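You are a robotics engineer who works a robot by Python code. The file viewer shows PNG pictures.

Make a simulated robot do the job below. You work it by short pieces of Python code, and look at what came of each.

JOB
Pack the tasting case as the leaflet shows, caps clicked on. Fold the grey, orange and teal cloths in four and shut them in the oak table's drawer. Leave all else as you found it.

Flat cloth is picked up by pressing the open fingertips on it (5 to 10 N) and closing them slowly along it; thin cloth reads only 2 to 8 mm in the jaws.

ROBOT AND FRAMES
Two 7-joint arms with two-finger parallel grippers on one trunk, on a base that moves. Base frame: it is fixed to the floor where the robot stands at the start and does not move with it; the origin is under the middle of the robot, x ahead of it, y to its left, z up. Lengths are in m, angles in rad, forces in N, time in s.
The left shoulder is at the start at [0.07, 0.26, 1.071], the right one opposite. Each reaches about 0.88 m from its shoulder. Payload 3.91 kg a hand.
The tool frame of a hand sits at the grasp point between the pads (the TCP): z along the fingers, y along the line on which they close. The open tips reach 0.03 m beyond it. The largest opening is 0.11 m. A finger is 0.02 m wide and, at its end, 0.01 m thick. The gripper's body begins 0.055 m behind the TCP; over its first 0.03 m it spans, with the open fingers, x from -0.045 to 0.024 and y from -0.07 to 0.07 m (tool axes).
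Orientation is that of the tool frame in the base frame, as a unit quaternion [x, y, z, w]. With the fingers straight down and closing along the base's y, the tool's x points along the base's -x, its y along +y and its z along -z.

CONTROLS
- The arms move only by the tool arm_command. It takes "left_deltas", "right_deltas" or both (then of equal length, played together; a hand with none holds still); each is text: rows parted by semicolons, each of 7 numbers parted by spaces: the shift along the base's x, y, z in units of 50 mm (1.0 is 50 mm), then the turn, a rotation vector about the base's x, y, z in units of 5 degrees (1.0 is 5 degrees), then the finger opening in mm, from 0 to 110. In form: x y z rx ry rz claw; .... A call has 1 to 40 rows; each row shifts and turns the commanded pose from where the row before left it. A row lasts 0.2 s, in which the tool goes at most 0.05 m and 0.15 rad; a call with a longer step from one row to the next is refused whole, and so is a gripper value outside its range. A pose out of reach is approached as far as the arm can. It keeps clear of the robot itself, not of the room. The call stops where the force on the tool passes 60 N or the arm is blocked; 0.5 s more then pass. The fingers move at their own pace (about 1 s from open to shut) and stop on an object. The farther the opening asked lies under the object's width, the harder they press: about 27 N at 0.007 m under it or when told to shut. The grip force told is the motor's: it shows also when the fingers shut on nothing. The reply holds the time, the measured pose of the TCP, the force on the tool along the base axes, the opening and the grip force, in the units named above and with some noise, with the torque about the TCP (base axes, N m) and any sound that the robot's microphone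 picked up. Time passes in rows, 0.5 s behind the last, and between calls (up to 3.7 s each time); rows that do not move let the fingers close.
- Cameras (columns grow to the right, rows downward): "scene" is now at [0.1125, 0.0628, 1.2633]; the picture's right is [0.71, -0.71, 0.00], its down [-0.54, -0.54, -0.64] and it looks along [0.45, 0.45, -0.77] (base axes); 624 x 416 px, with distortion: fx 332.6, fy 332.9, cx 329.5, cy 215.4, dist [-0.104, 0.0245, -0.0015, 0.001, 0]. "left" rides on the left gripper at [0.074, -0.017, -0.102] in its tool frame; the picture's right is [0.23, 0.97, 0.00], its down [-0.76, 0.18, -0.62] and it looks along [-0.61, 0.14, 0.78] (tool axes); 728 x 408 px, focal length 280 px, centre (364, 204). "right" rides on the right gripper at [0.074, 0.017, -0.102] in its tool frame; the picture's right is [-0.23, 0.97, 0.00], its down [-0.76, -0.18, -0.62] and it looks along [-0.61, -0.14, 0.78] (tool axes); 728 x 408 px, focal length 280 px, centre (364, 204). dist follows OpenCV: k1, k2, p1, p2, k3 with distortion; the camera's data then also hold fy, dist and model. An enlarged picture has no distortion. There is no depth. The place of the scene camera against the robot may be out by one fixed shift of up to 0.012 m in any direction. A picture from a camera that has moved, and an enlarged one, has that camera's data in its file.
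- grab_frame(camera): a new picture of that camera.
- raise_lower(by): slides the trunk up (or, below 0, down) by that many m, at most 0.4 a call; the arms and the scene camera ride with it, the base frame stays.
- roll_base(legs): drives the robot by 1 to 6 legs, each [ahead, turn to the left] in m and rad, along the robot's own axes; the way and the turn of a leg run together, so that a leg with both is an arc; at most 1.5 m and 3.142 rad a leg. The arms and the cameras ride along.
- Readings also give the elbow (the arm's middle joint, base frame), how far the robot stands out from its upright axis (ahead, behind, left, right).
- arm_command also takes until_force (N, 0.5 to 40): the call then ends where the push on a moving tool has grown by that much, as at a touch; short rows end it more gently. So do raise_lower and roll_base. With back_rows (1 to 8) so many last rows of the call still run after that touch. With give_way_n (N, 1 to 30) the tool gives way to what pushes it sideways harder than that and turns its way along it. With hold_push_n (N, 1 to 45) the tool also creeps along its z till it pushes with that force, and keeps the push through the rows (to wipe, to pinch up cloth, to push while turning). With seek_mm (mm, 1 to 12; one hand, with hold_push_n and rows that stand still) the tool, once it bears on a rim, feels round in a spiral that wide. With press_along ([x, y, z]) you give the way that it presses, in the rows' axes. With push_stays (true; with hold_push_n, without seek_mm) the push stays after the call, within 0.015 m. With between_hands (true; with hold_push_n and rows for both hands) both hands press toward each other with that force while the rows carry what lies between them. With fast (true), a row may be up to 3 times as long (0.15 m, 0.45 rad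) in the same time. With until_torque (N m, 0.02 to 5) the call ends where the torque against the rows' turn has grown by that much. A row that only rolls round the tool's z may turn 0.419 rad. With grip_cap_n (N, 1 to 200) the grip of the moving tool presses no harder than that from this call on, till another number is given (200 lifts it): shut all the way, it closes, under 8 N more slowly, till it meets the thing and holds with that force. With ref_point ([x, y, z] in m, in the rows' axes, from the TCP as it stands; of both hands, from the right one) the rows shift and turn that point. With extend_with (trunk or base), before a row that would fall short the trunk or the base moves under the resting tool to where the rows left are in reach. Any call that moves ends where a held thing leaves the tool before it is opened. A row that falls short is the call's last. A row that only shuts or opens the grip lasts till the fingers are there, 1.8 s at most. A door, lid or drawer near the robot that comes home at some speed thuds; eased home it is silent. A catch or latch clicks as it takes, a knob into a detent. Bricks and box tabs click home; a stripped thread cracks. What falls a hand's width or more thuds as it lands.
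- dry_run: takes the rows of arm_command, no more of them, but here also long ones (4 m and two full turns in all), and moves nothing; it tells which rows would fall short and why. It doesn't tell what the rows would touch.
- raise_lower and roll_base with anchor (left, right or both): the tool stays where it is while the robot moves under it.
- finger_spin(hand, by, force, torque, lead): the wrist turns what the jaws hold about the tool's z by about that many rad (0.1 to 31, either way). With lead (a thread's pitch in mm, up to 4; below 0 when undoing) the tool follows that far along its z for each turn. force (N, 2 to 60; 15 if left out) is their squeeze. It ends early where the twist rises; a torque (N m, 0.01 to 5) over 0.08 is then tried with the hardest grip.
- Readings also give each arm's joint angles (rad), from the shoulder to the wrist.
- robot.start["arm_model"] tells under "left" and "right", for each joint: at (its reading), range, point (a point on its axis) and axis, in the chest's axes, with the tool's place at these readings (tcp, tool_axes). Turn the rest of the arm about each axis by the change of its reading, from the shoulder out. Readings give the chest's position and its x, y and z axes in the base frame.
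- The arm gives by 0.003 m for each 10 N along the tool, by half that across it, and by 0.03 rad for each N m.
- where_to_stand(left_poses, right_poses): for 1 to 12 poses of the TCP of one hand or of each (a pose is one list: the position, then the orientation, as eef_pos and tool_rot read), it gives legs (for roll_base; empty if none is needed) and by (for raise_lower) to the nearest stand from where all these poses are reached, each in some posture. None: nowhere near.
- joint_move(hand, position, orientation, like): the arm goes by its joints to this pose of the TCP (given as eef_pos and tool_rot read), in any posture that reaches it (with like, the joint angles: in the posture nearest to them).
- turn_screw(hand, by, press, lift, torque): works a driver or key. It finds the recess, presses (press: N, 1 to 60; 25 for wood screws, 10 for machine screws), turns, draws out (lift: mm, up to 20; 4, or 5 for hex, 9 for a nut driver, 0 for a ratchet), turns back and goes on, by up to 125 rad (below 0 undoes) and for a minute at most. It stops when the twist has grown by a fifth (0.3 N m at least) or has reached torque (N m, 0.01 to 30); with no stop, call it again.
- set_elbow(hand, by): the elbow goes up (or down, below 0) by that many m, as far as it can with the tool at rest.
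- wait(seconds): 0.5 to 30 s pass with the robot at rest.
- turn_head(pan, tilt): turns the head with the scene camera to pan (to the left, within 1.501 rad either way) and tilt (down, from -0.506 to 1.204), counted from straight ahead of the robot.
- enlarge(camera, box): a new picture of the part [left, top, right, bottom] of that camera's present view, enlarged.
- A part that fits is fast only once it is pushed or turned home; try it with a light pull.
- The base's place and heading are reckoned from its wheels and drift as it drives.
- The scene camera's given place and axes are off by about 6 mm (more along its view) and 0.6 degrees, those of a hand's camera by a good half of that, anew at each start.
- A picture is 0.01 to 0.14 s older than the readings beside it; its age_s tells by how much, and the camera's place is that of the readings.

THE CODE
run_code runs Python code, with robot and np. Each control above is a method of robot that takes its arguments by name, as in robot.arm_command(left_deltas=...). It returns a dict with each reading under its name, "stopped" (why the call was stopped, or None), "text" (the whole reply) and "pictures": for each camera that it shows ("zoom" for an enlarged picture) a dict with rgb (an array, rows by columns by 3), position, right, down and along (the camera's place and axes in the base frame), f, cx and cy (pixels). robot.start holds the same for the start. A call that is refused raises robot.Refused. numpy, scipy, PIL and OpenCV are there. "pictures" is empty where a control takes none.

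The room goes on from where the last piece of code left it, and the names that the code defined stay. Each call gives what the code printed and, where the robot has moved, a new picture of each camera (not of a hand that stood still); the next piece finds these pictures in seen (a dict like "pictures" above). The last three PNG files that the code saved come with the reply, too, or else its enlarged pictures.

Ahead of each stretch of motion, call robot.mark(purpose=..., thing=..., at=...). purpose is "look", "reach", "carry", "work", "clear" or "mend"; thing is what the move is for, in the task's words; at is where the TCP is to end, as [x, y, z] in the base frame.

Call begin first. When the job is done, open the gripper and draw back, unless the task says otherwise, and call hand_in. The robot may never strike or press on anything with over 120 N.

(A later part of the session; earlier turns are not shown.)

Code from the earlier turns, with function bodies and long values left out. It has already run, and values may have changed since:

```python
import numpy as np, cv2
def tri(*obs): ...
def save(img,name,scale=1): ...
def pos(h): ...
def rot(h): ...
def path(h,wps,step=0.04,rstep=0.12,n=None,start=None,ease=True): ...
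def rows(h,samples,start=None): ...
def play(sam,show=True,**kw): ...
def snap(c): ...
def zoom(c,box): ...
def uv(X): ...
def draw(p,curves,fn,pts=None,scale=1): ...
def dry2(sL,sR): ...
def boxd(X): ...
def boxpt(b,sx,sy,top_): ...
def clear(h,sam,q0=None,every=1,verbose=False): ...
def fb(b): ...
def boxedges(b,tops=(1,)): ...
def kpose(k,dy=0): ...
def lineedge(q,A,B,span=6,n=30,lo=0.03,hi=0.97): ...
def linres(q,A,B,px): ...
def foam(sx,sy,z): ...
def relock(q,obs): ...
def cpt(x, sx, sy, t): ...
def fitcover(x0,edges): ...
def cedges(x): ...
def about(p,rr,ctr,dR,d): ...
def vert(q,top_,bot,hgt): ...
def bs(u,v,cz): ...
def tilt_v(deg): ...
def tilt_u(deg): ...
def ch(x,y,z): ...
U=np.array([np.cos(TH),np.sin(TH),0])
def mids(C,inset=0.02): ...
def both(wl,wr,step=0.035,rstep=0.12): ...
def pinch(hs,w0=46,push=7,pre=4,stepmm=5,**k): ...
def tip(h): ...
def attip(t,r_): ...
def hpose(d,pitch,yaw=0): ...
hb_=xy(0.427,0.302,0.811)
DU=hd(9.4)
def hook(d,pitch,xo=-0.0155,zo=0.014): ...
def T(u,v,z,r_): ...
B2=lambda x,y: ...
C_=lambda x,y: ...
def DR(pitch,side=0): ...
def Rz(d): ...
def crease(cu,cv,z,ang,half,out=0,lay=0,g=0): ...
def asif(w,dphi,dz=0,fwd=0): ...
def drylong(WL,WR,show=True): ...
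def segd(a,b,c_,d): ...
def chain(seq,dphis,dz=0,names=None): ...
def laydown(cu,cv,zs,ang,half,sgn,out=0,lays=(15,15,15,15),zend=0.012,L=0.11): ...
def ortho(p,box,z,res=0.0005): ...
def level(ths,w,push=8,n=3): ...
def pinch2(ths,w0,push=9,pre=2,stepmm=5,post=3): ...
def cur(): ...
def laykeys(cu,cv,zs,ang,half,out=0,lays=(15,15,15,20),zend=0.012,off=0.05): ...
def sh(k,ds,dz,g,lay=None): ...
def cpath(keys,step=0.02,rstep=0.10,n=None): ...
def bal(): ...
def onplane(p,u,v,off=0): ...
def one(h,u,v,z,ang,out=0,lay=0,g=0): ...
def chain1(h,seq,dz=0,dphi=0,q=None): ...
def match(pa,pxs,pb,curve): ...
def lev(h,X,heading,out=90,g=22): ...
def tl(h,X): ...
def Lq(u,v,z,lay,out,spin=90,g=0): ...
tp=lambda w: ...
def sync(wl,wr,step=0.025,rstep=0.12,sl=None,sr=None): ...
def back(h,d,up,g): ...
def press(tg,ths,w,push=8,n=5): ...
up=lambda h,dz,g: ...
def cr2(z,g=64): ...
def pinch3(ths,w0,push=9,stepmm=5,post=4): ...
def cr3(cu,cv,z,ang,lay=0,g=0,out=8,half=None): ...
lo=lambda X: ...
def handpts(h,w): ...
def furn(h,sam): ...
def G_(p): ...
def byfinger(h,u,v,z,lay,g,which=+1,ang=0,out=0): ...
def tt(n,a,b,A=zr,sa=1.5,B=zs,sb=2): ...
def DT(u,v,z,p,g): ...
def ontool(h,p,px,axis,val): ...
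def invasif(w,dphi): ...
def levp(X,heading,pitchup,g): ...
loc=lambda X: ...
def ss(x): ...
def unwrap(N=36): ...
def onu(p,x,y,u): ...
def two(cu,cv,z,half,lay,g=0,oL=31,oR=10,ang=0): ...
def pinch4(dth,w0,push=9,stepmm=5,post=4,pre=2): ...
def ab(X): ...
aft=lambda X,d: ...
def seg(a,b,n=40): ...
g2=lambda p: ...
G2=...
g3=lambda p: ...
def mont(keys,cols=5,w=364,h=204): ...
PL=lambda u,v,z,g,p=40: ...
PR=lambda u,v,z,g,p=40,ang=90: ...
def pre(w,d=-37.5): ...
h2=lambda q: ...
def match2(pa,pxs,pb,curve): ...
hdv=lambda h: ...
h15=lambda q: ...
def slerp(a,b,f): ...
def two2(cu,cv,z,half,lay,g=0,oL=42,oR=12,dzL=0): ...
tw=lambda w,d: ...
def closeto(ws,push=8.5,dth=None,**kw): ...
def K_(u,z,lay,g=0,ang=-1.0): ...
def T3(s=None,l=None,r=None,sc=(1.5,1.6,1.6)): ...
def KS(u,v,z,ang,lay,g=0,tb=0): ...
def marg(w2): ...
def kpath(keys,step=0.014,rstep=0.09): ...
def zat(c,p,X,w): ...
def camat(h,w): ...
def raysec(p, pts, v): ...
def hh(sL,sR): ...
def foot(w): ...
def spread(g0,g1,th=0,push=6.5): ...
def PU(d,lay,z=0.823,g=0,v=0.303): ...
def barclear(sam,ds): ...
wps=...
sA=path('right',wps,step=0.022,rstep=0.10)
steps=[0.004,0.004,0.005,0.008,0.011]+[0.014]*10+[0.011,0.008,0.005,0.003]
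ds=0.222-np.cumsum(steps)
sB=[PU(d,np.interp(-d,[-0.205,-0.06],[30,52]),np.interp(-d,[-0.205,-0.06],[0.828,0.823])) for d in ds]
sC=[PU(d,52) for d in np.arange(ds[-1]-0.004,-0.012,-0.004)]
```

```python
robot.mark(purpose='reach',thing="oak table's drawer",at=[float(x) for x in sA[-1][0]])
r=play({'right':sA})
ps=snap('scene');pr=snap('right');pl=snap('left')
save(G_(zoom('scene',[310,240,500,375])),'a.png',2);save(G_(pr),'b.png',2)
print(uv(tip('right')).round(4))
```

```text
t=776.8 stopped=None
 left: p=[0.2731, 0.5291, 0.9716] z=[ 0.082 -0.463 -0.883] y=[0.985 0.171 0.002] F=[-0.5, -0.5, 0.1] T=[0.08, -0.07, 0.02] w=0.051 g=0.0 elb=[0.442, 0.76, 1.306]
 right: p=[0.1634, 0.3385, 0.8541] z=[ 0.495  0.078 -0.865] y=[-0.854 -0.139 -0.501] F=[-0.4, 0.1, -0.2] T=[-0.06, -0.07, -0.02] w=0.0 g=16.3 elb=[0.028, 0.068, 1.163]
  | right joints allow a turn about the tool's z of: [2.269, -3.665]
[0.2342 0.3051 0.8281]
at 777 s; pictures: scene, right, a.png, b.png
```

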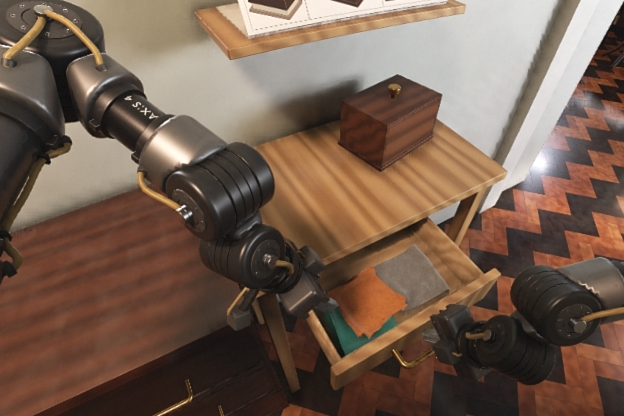

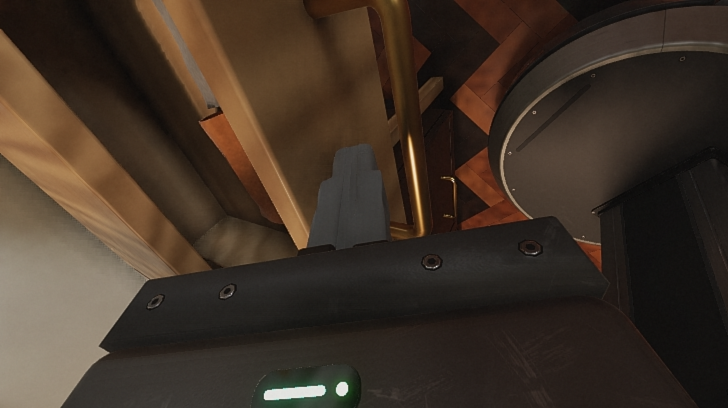

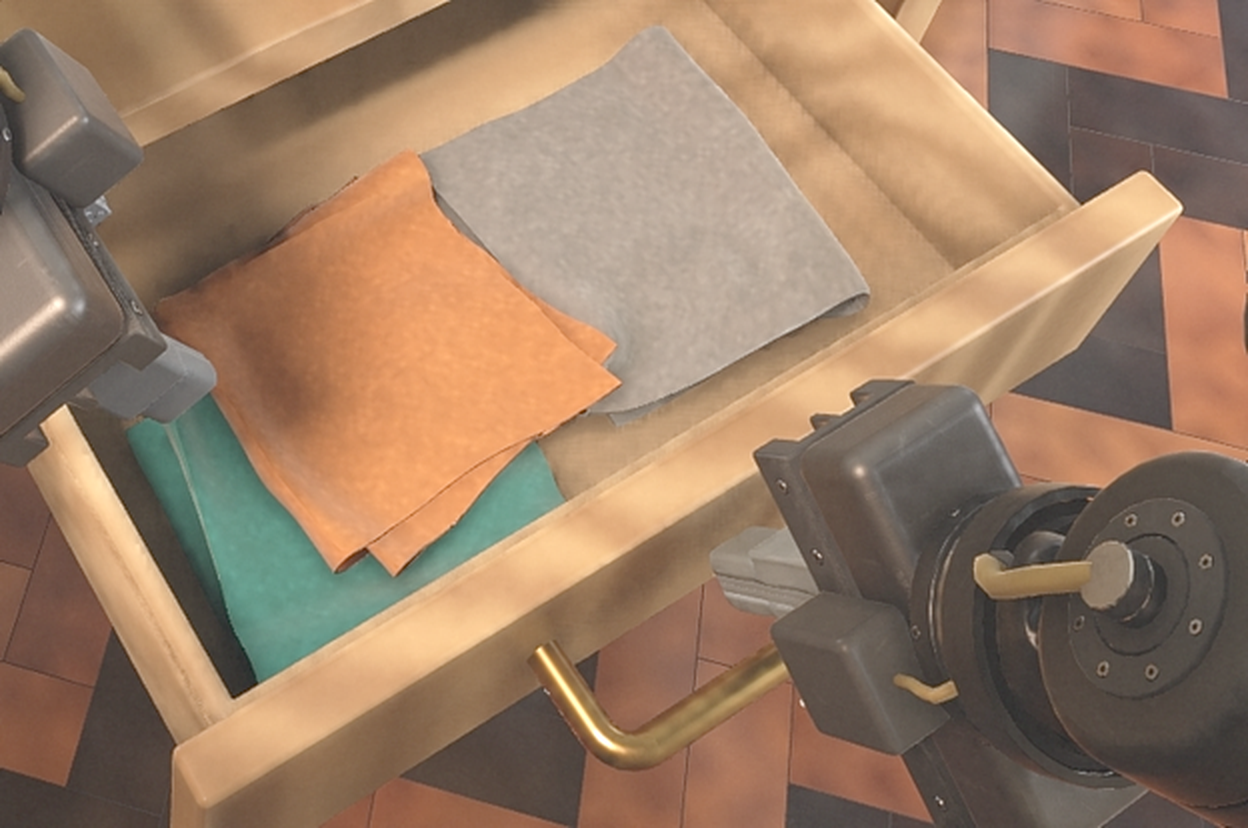

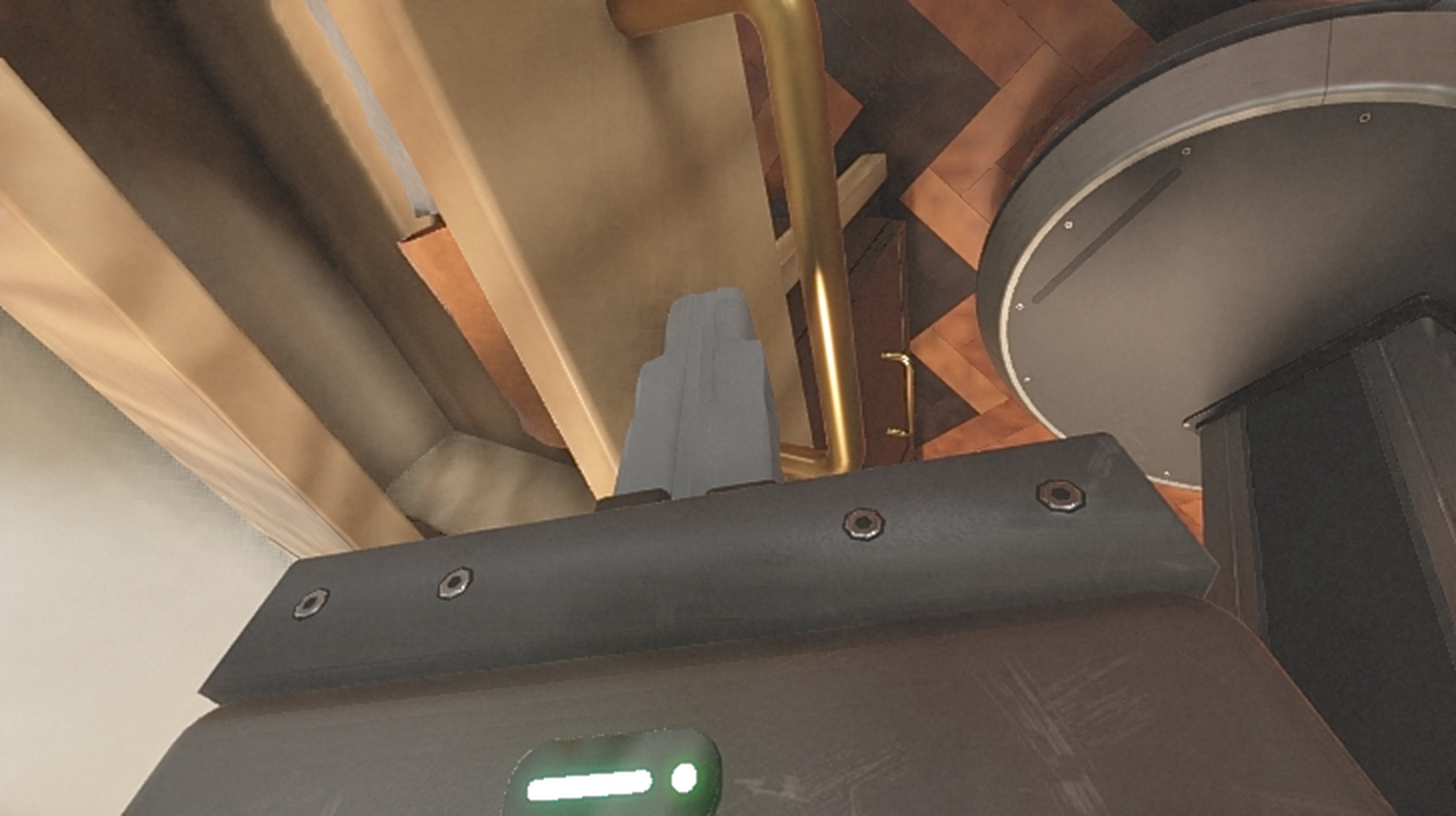

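```python
robot.mark(purpose='work',thing="oak table's drawer, pushed shut",at=[float(x) for x in PU(0,52)[0]])
r=play({'right':sB})
ps=snap('scene');pr=snap('right');pl=snap('left')
save(G_(zoom('scene',[270,170,500,335])),'a.png',2);save(G_(pr),'b.png',2);save(G_(pl),'c.png',2)
print(uv(tip('right')).round(4))
```

```text
t=781.1 stopped=None
 left: p=[0.2721, 0.5287, 0.972] z=[ 0.082 -0.463 -0.883] y=[0.985 0.171 0.002] F=[-0.4, -0.5, 0.2] T=[0.08, -0.06, 0.01] w=0.051 g=0.1 elb=[0.442, 0.76, 1.306]
 right: p=[0.348, 0.3678, 0.8425] z=[ 0.779  0.125 -0.614] y=[-0.608 -0.091 -0.789] F=[-6.3, -3.2, 2.5] T=[-0.04, -0.08, -0.09] w=0.0 g=16.6 elb=[0.042, 0.109, 1.087]
  | right joints allow a turn about the tool's z of: [4.363, -3.316]
[0.4297 0.3022 0.8241]
at 781 s; pictures: scene, right, a.png, b.png, c.png
```

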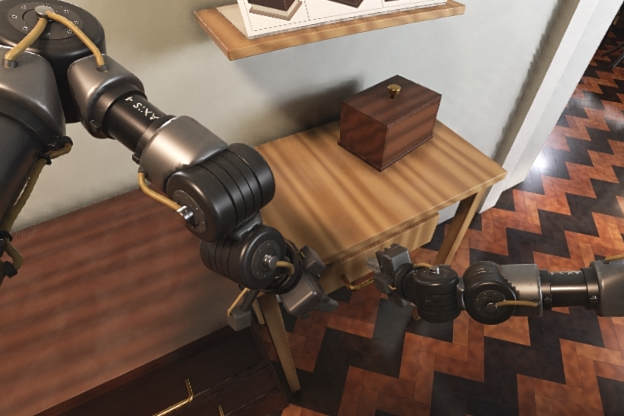

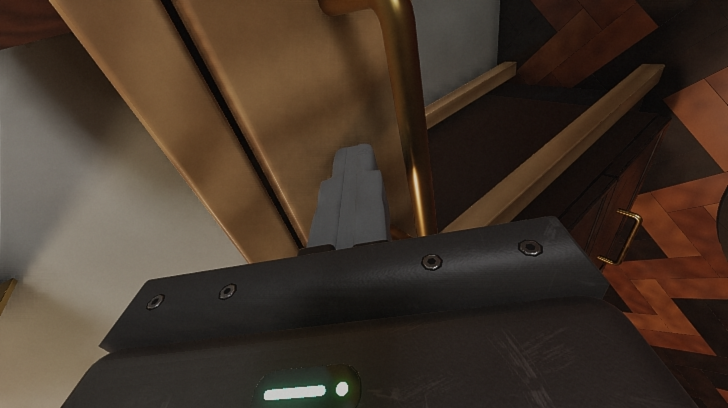

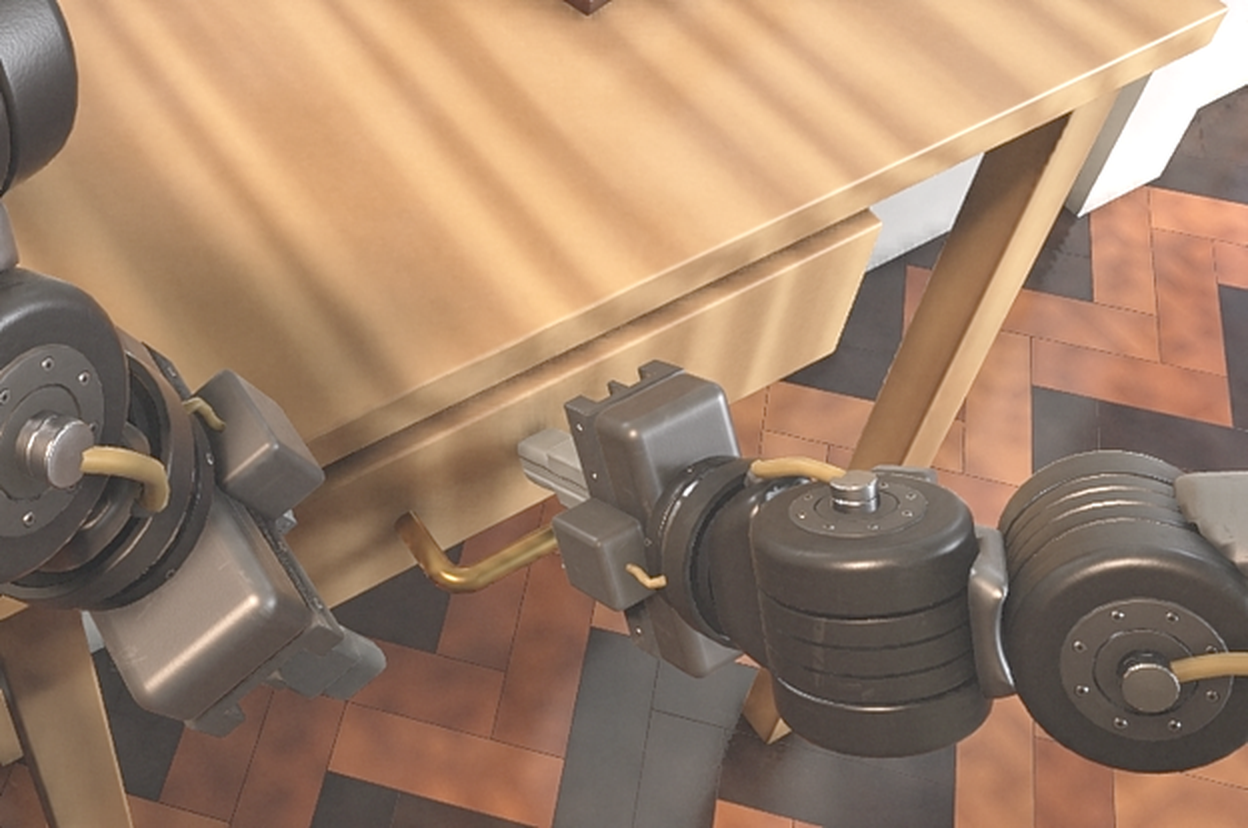

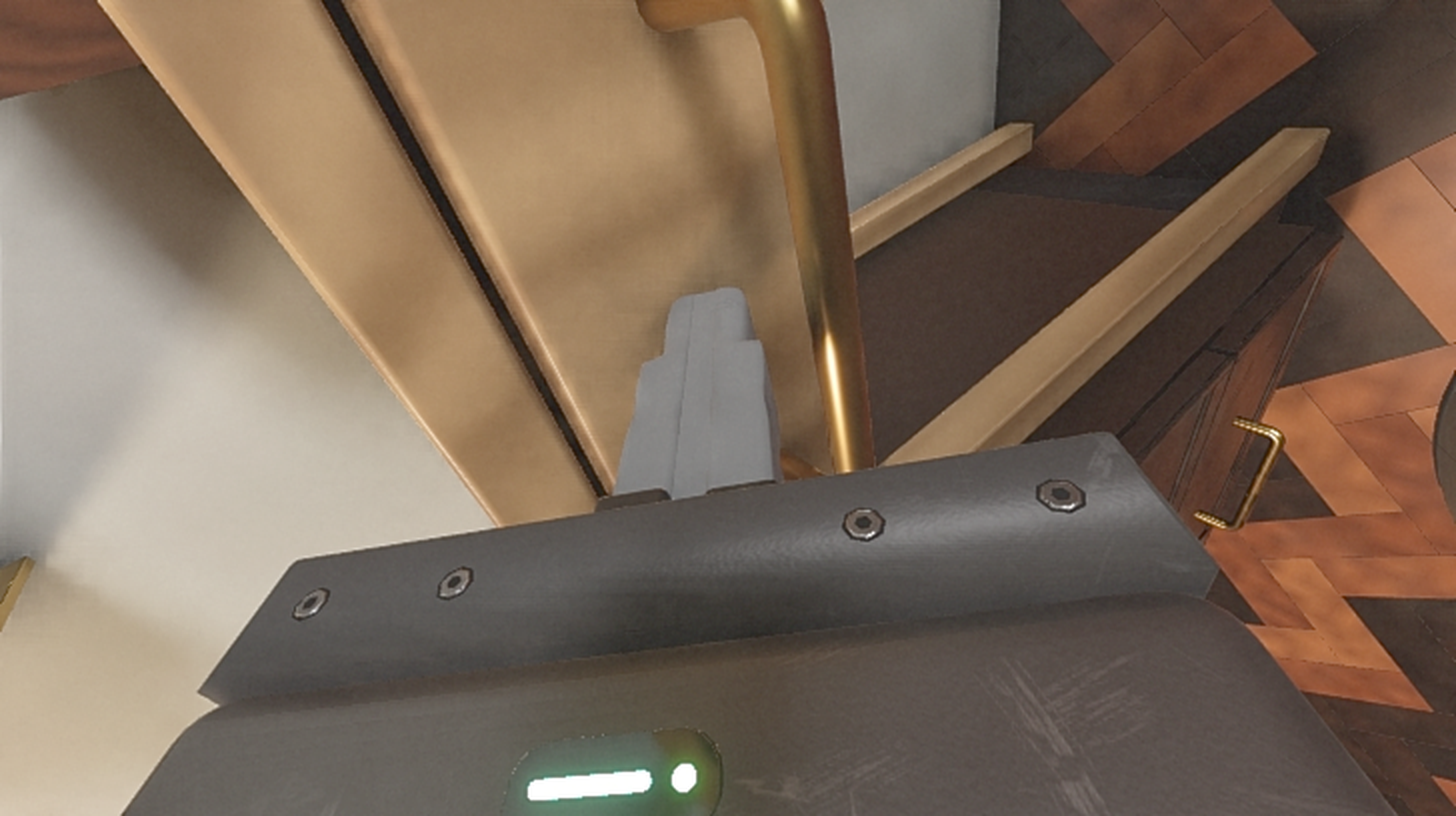

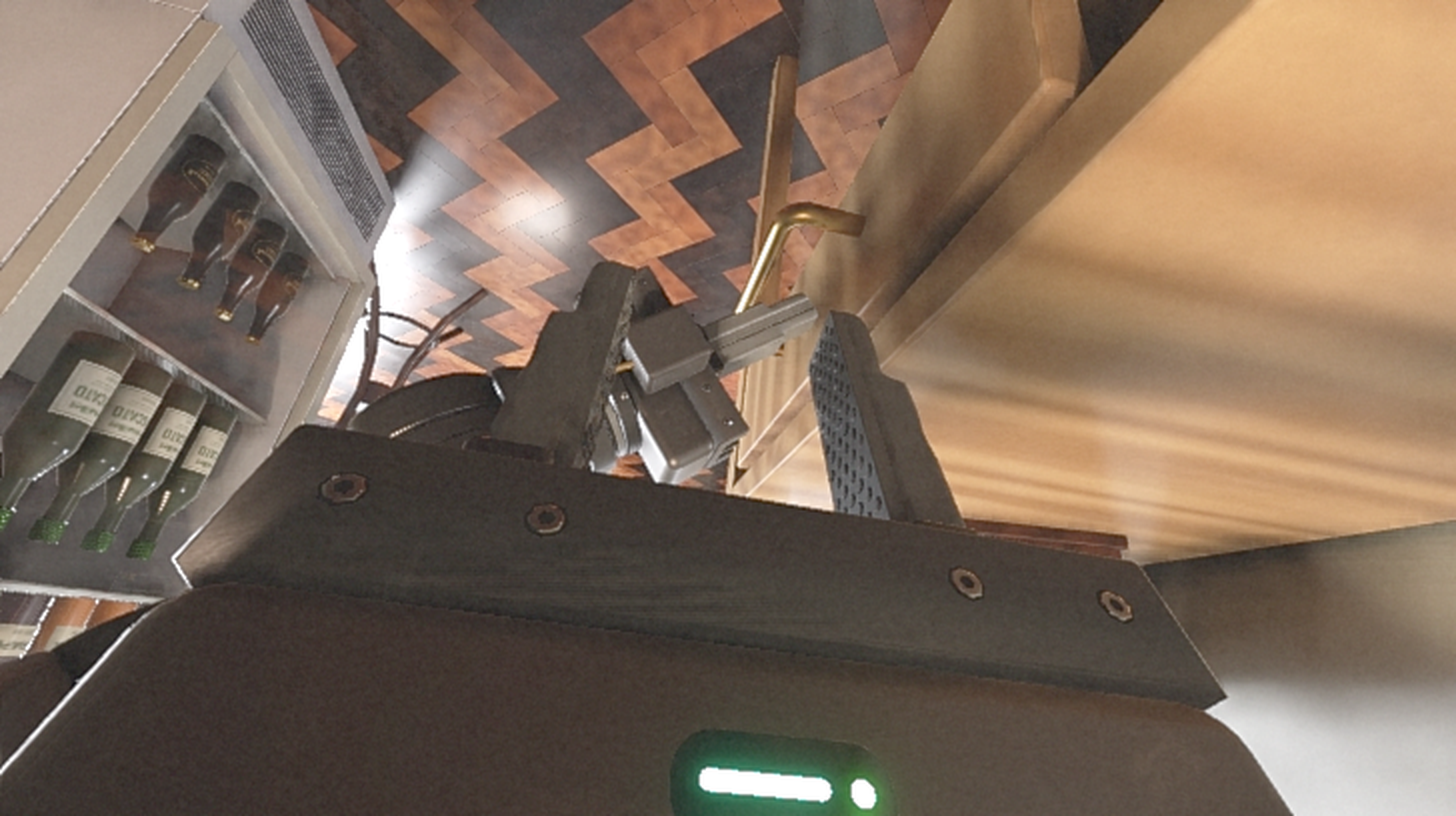

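```python
p0=pos('right');r0=rot('right')
s=[(p0+DU*0.003*i,r0,0) for i in range(1,14)]
furn('right',s[-3:])
r=play({'right':s},until_force=8)
print(uv(tip('right')).round(4))
ps=snap('scene');pr=snap('right');pl=snap('left')
save(G_(zoom('scene',[270,170,500,335])),'a.png',2);save(G_(pr),'b.png',2);save(G_(pl),'c.png',2)
```

```text
right {'table': (0.002, 2), 'panel': (0.049, 0), 'fwall': (0.051, 0), 'lwall': (0.126, 2), 'rwall': (0.073, 0), 'cab': (0.235, 0)}
t=784.1 stopped=stopped in row 13 (right hand): the force on the tool changed by as much as was asked; the commanded pose now lies on the row's line, as far along as the tool got
 left: p=[0.2722, 0.529, 0.9722] z=[ 0.082 -0.463 -0.883] y=[0.985 0.171 0.002] F=[-0.5, -0.5, 0.2] T=[0.09, -0.06, 0.02] w=0.051 g=0.1 elb=[0.442, 0.76, 1.306]
 right: p=[0.3774, 0.3725, 0.8425] z=[ 0.779  0.126 -0.614] y=[-0.607 -0.094 -0.789] F=[-4.0, -3.0, 1.4] T=[-0.09, -0.06, -0.11] w=0.0 g=16.3 elb=[0.063, 0.122, 1.09]
  | right joints allow a turn about the tool's z of: [4.363, -3.316]
  | heard: thud
  | stopped in row 13 (right hand): the force on the tool changed by as much as was asked; the commanded pose now lies on the row's line, as far along as the tool got
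[0.4595 0.3018 0.8241]
at 784 s; pictures: scene, right, a.png, b.png, c.png
```

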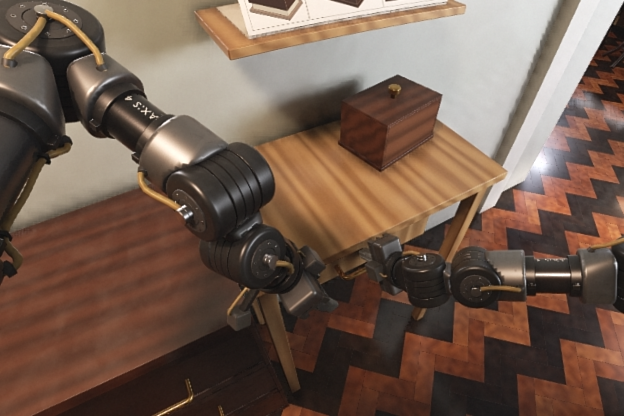

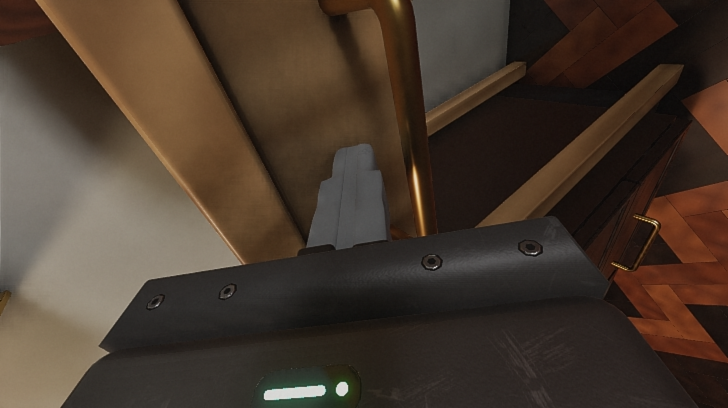

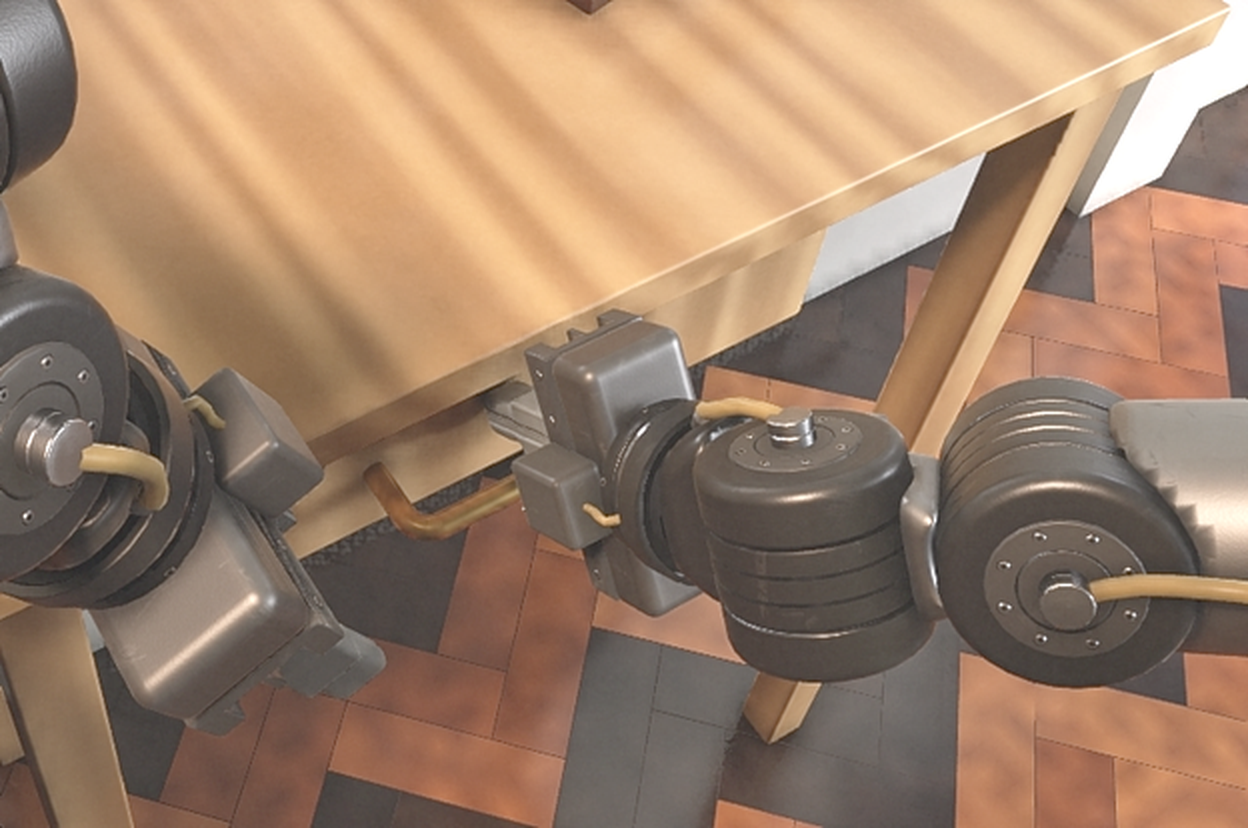

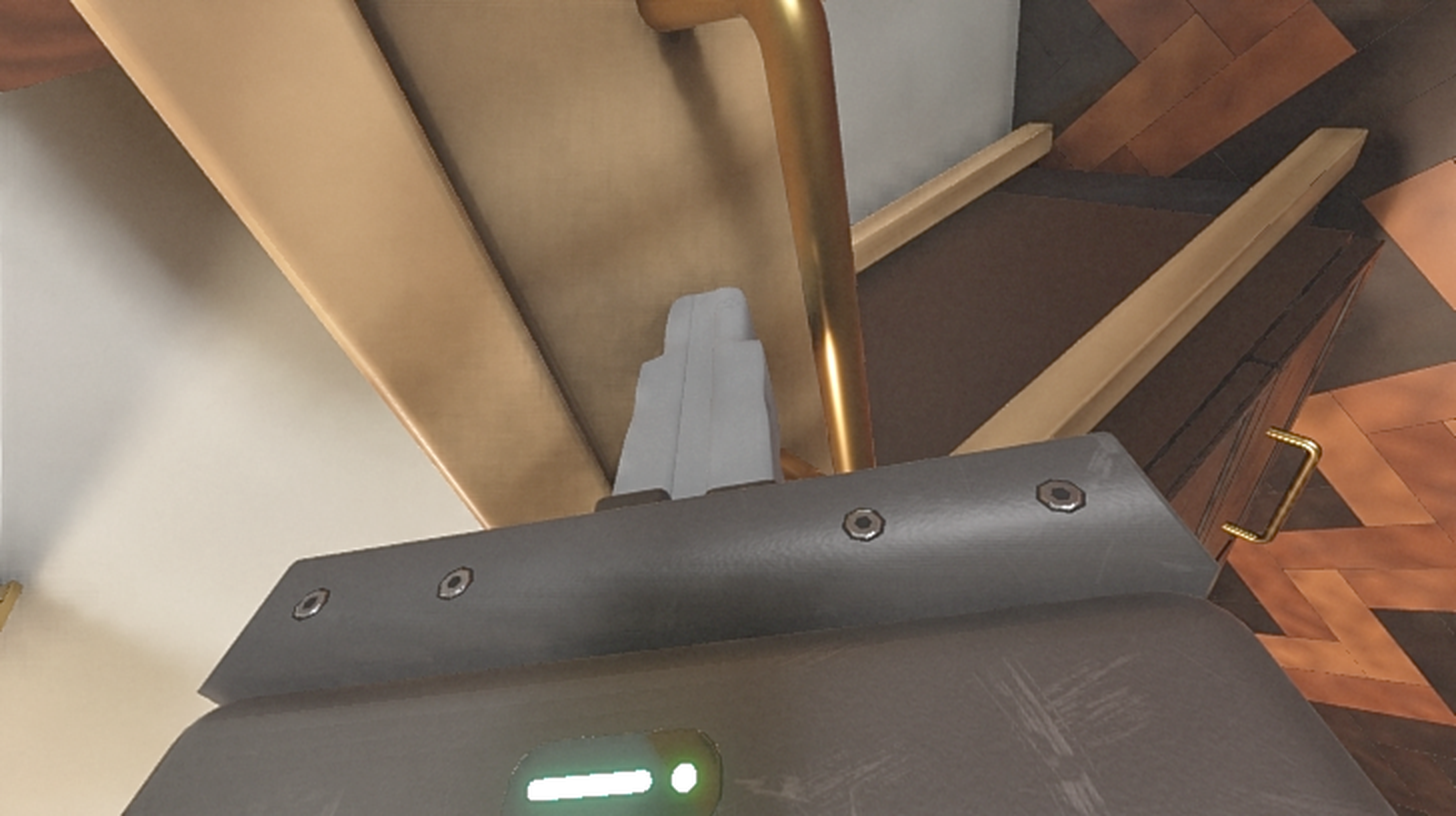

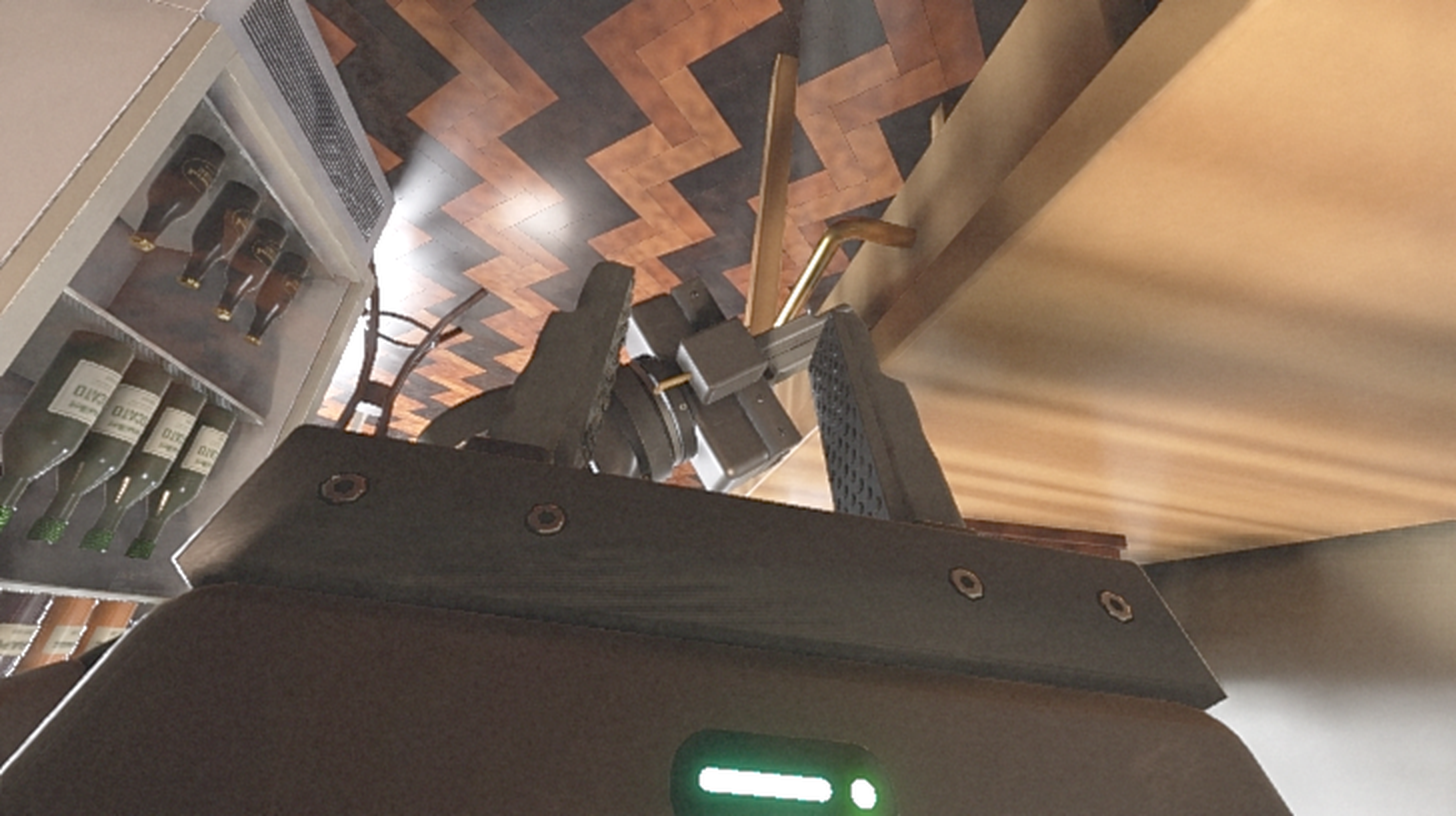

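```python
r0=rot('right');p0=pos('right');zax=r0.apply([0,0,1])
wR=[(p0-0.012*DU-0.02*zax,r0,0),(p0-0.03*DU-0.06*zax,r0,15),one('right',0.29,0.24,0.90,-0.5,4,40,70)]
pL=(pos('left'),rot('left'),50)
wL=[one('left',0.35,0.462,0.948,0,26,0,52),one('left',0.325,0.466,0.955,0,21,0,58),one('left',0.27,0.475,0.965,0,11,0,70)]
sL,sR=sync(wL,wR,step=0.025,rstep=0.1)
print(len(sL));hh(sL,sR);print('bar',barclear(sR,[-0.003]*len(sR)));furn('right',sR);furn('left',sL);dry2(sL,sR);chain(list(zip(sL,sR))[::3],[0]*9)
```

```text
11
hand-hand (0.105, 0)
bar 0.0092
right {'table': (0.02, 0), 'panel': (0.0, 4), 'fwall': (0.006, 3), 'lwall': (0.126, 3), 'rwall': (0.074, 0), 'cab': (0.236, 0)}
left {'table': (0.066, 0), 'panel': (0.087, 3), 'fwall': (0.101, 2), 'lwall': (0.093, 0), 'rwall': (0.337, 0), 'cab': (0.12, 0)}
every row is in reach
0 L err 0.00 m 0.11 [ 1.77  0.27 -2.    2.4  -0.94 -0.56  2.61] | R err 0.00 m 0.69 [ 1.12  0.48 -1.87  1.82 -0.04 -0.81 -0.07] | arms 0.278
1 L err 0.00 m 0.10 [ 1.84  0.14 -1.99  2.41 -0.98 -0.46  2.79] | R err 0.00 m 0.46 [ 1.12  0.61 -1.88  2.05  0.01 -0.92 -0.14] | arms 0.274
2 L err 0.00 m 0.07 [ 1.9   0.02 -1.97  2.41 -1.01 -0.33  2.93] | R err 0.01 m 0.32 [ 1.26  0.75 -1.91  2.19 -0.26 -0.86  0.11] | arms 0.287
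3 L err 0.07 m 0.00 [ 2.15 -0.18 -2.15  2.38 -0.67 -0.22  3.  ] | R err 0.00 m 0.24 [ 1.41  0.88 -1.94  2.27 -0.48 -0.7   0.28] | arms 0.305
at 784 s; pictures: scene
```

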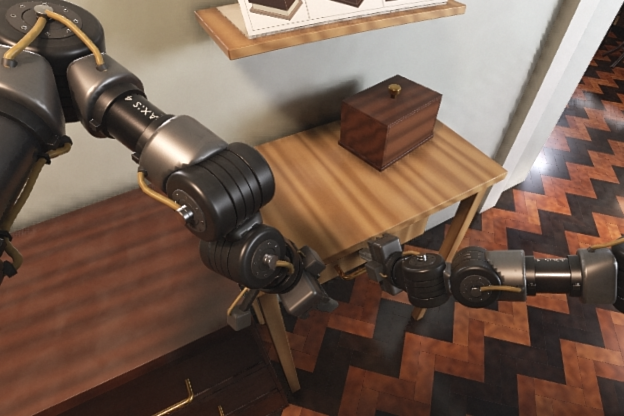

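```python
wL=[one('left',0.35,0.462,0.948,-3,26,0,52),one('left',0.325,0.466,0.955,-10,21,0,58),one('left',0.27,0.475,0.965,-25,11,0,70)]
sL,sR=sync(wL,wR,step=0.025,rstep=0.1)
hh(sL,sR);chain(list(zip(sL,sR))[::3],[0]*9)
if dry2(sL,sR):
    robot.mark(purpose='clear',thing="oak table's drawer",at=[float(x) for x in sR[-1][0]])
    r=play({'left':sL,'right':sR})
ps=snap('scene');pr=snap('right');pl=snap('left')
zd=zoom('scene',[250,170,500,337]);zk=zoom('scene',[310,60,470,180]);zsh=zoom('scene',[180,0,480,130])
save(G_(zd),'a.png',2);save(G_(zk),'b.png',2);save(zsh,'c.png',2)
```

```text
hand-hand (0.103, 3)
0 L err 0.00 m 0.12 [ 1.76  0.28 -2.    2.4  -0.93 -0.55  2.58] | R err 0.00 m 0.69 [ 1.12  0.48 -1.87  1.82 -0.04 -0.81 -0.07] | arms 0.278
1 L err 0.00 m 0.12 [ 1.81  0.21 -1.97  2.39 -0.95 -0.41  2.55] | R err 0.00 m 0.46 [ 1.12  0.61 -1.88  2.05  0.01 -0.92 -0.14] | arms 0.277
2 L err 0.00 m 0.13 [ 1.86  0.1  -1.94  2.38 -0.98 -0.28  2.53] | R err 0.01 m 0.32 [ 1.26  0.75 -1.91  2.19 -0.26 -0.86  0.11] | arms 0.289
3 L err 0.00 m 0.15 [ 1.89  0.01 -1.91  2.36 -0.99 -0.16  2.5 ] | R err 0.00 m 0.24 [ 1.41  0.88 -1.94  2.27 -0.48 -0.7   0.28] | arms 0.306
every row is in reach
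t=786.8 stopped=None
 left: p=[0.1868, 0.5196, 0.994] z=[-0.05  -0.184 -0.982] y=[ 0.964 -0.266  0.   ] F=[-0.3, -0.5, 0.1] T=[0.07, -0.04, 0.0] w=0.0689 g=0.1 elb=[0.388, 0.662, 1.359]
 right: p=[0.2275, 0.2828, 0.9215] z=[ 0.621  0.177 -0.764] y=[-0.756 -0.125 -0.643] F=[-0.2, 0.3, -0.6] T=[-0.07, -0.09, -0.05] w=0.0702 g=0.1 elb=[-0.05, 0.028, 1.201]
  | left joints allow a turn about the tool's z of: [5.411, -0.349]
  | right joints allow a turn about the tool's z of: [2.618, -3.142]
at 787 s; pictures: scene, right, left, a.png, b.png, c.png
```

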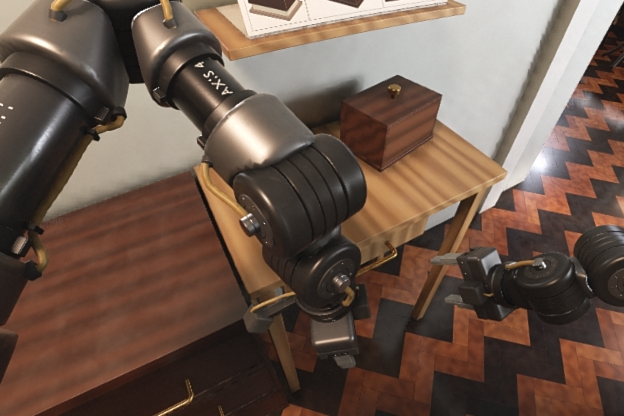

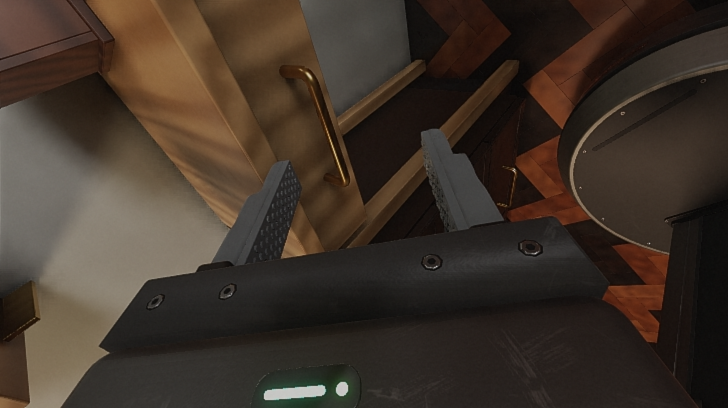

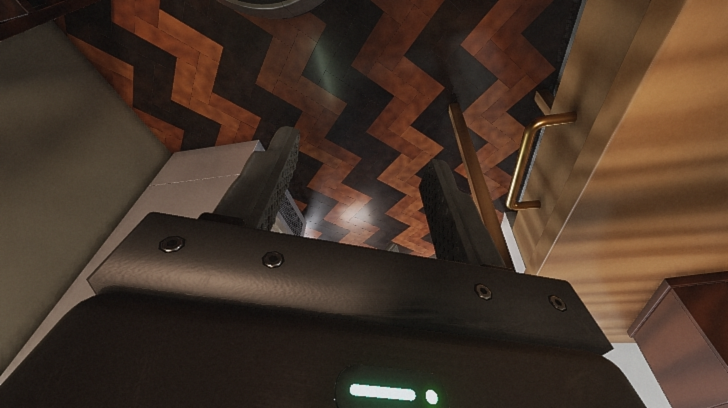

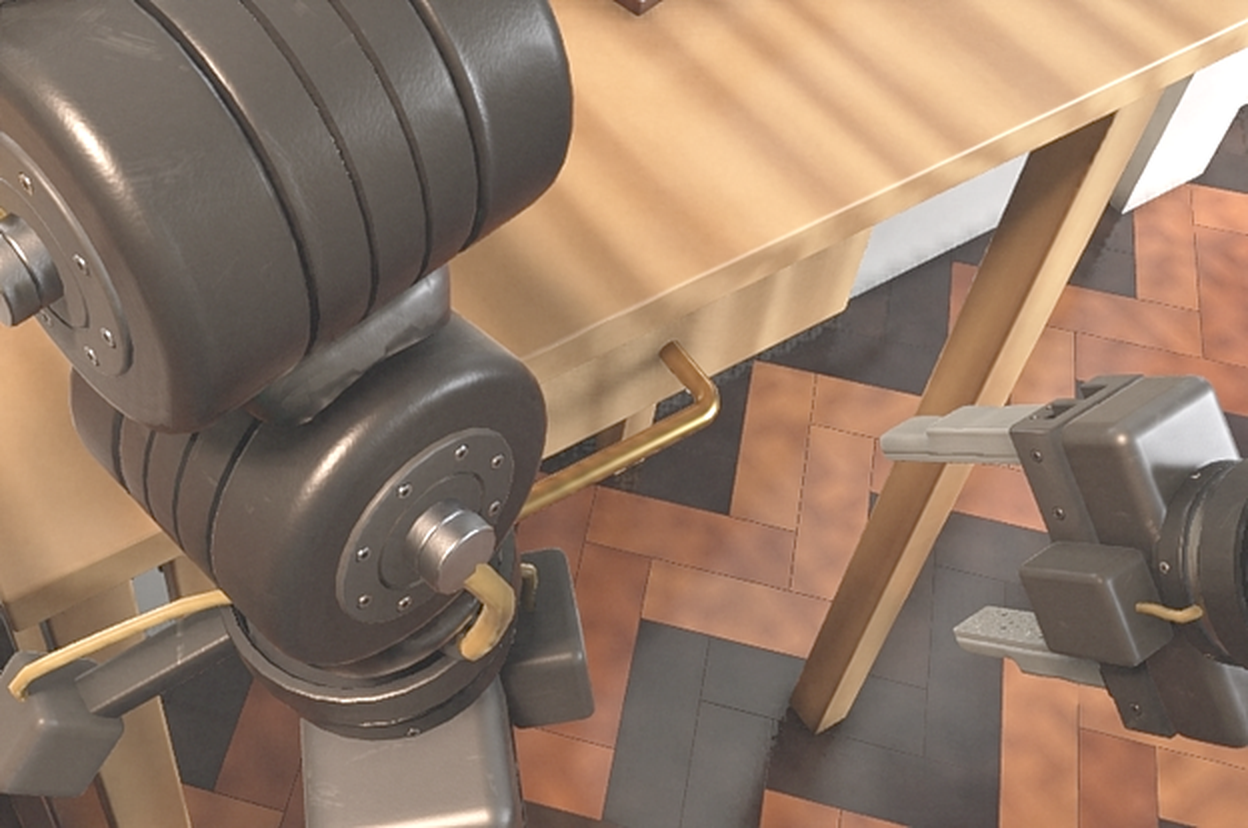

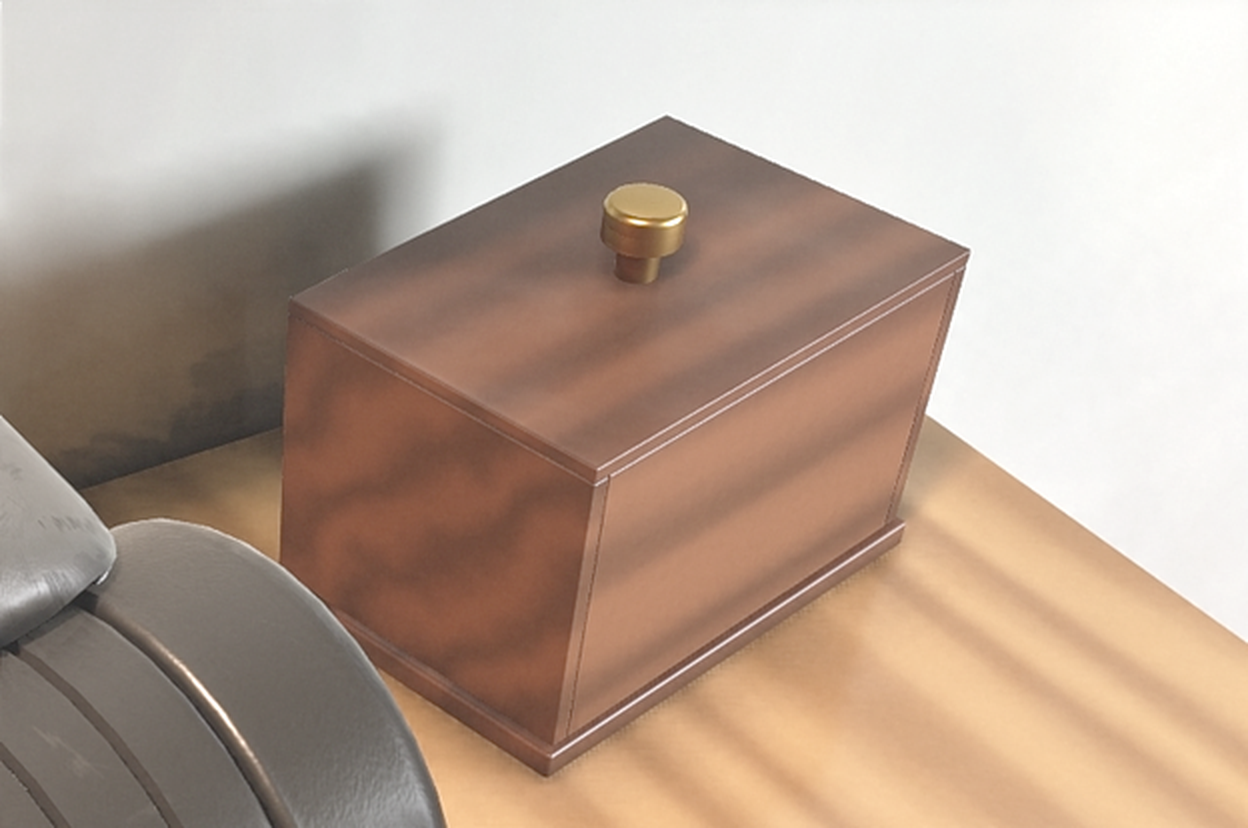

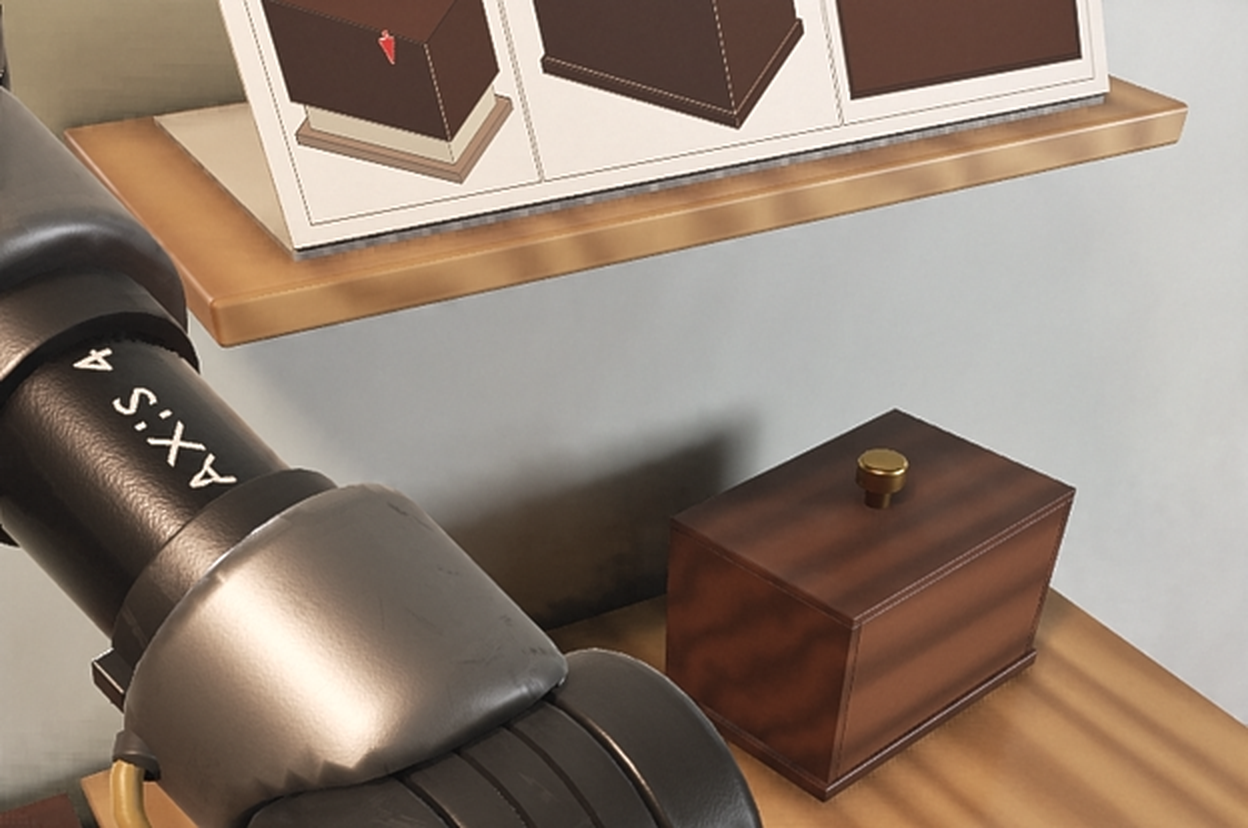

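```python
for n,l,r_ in [('right post root',(540,205),(282,71)),('left post root',(575,118),(325,177)),('right bend',(511,203),(305,74)),('left bend',(534,124),(346,181))]:
    X,e=tri((pl,*l),(pr,*r_));print(n,uv(X).round(4),e)
bar=[np.array([hb_+t*np.cross([0,0,1],DU) for t in np.linspace(-0.065,0.065,25)])]
za=zoom('left',[440,80,660,230]);zb=zoom('right',[220,50,440,200])
a=draw(G2(za),bar,None);b=draw(G2(zb),bar,None);save(np.vstack([a,b]),'a.png',1.4)
save(np.vstack([g2(pl),g2(pr)]),'b.png',1.5)
save(np.vstack([robot.start['pictures']['scene']['rgb'],ps['rgb']]),'c.png',1.5)
```

```text
right post root [0.4631 0.2302 0.8158] [0.0011, 0.0011]
left post root [0.4657 0.3687 0.8154] [0.0014, 0.0014]
right bend [0.4279 0.234  0.8126] [0.0038, 0.0038]
left bend [0.4285 0.3665 0.8121] [0.0015, 0.0015]
at 787 s; pictures: a.png, b.png, c.png
```

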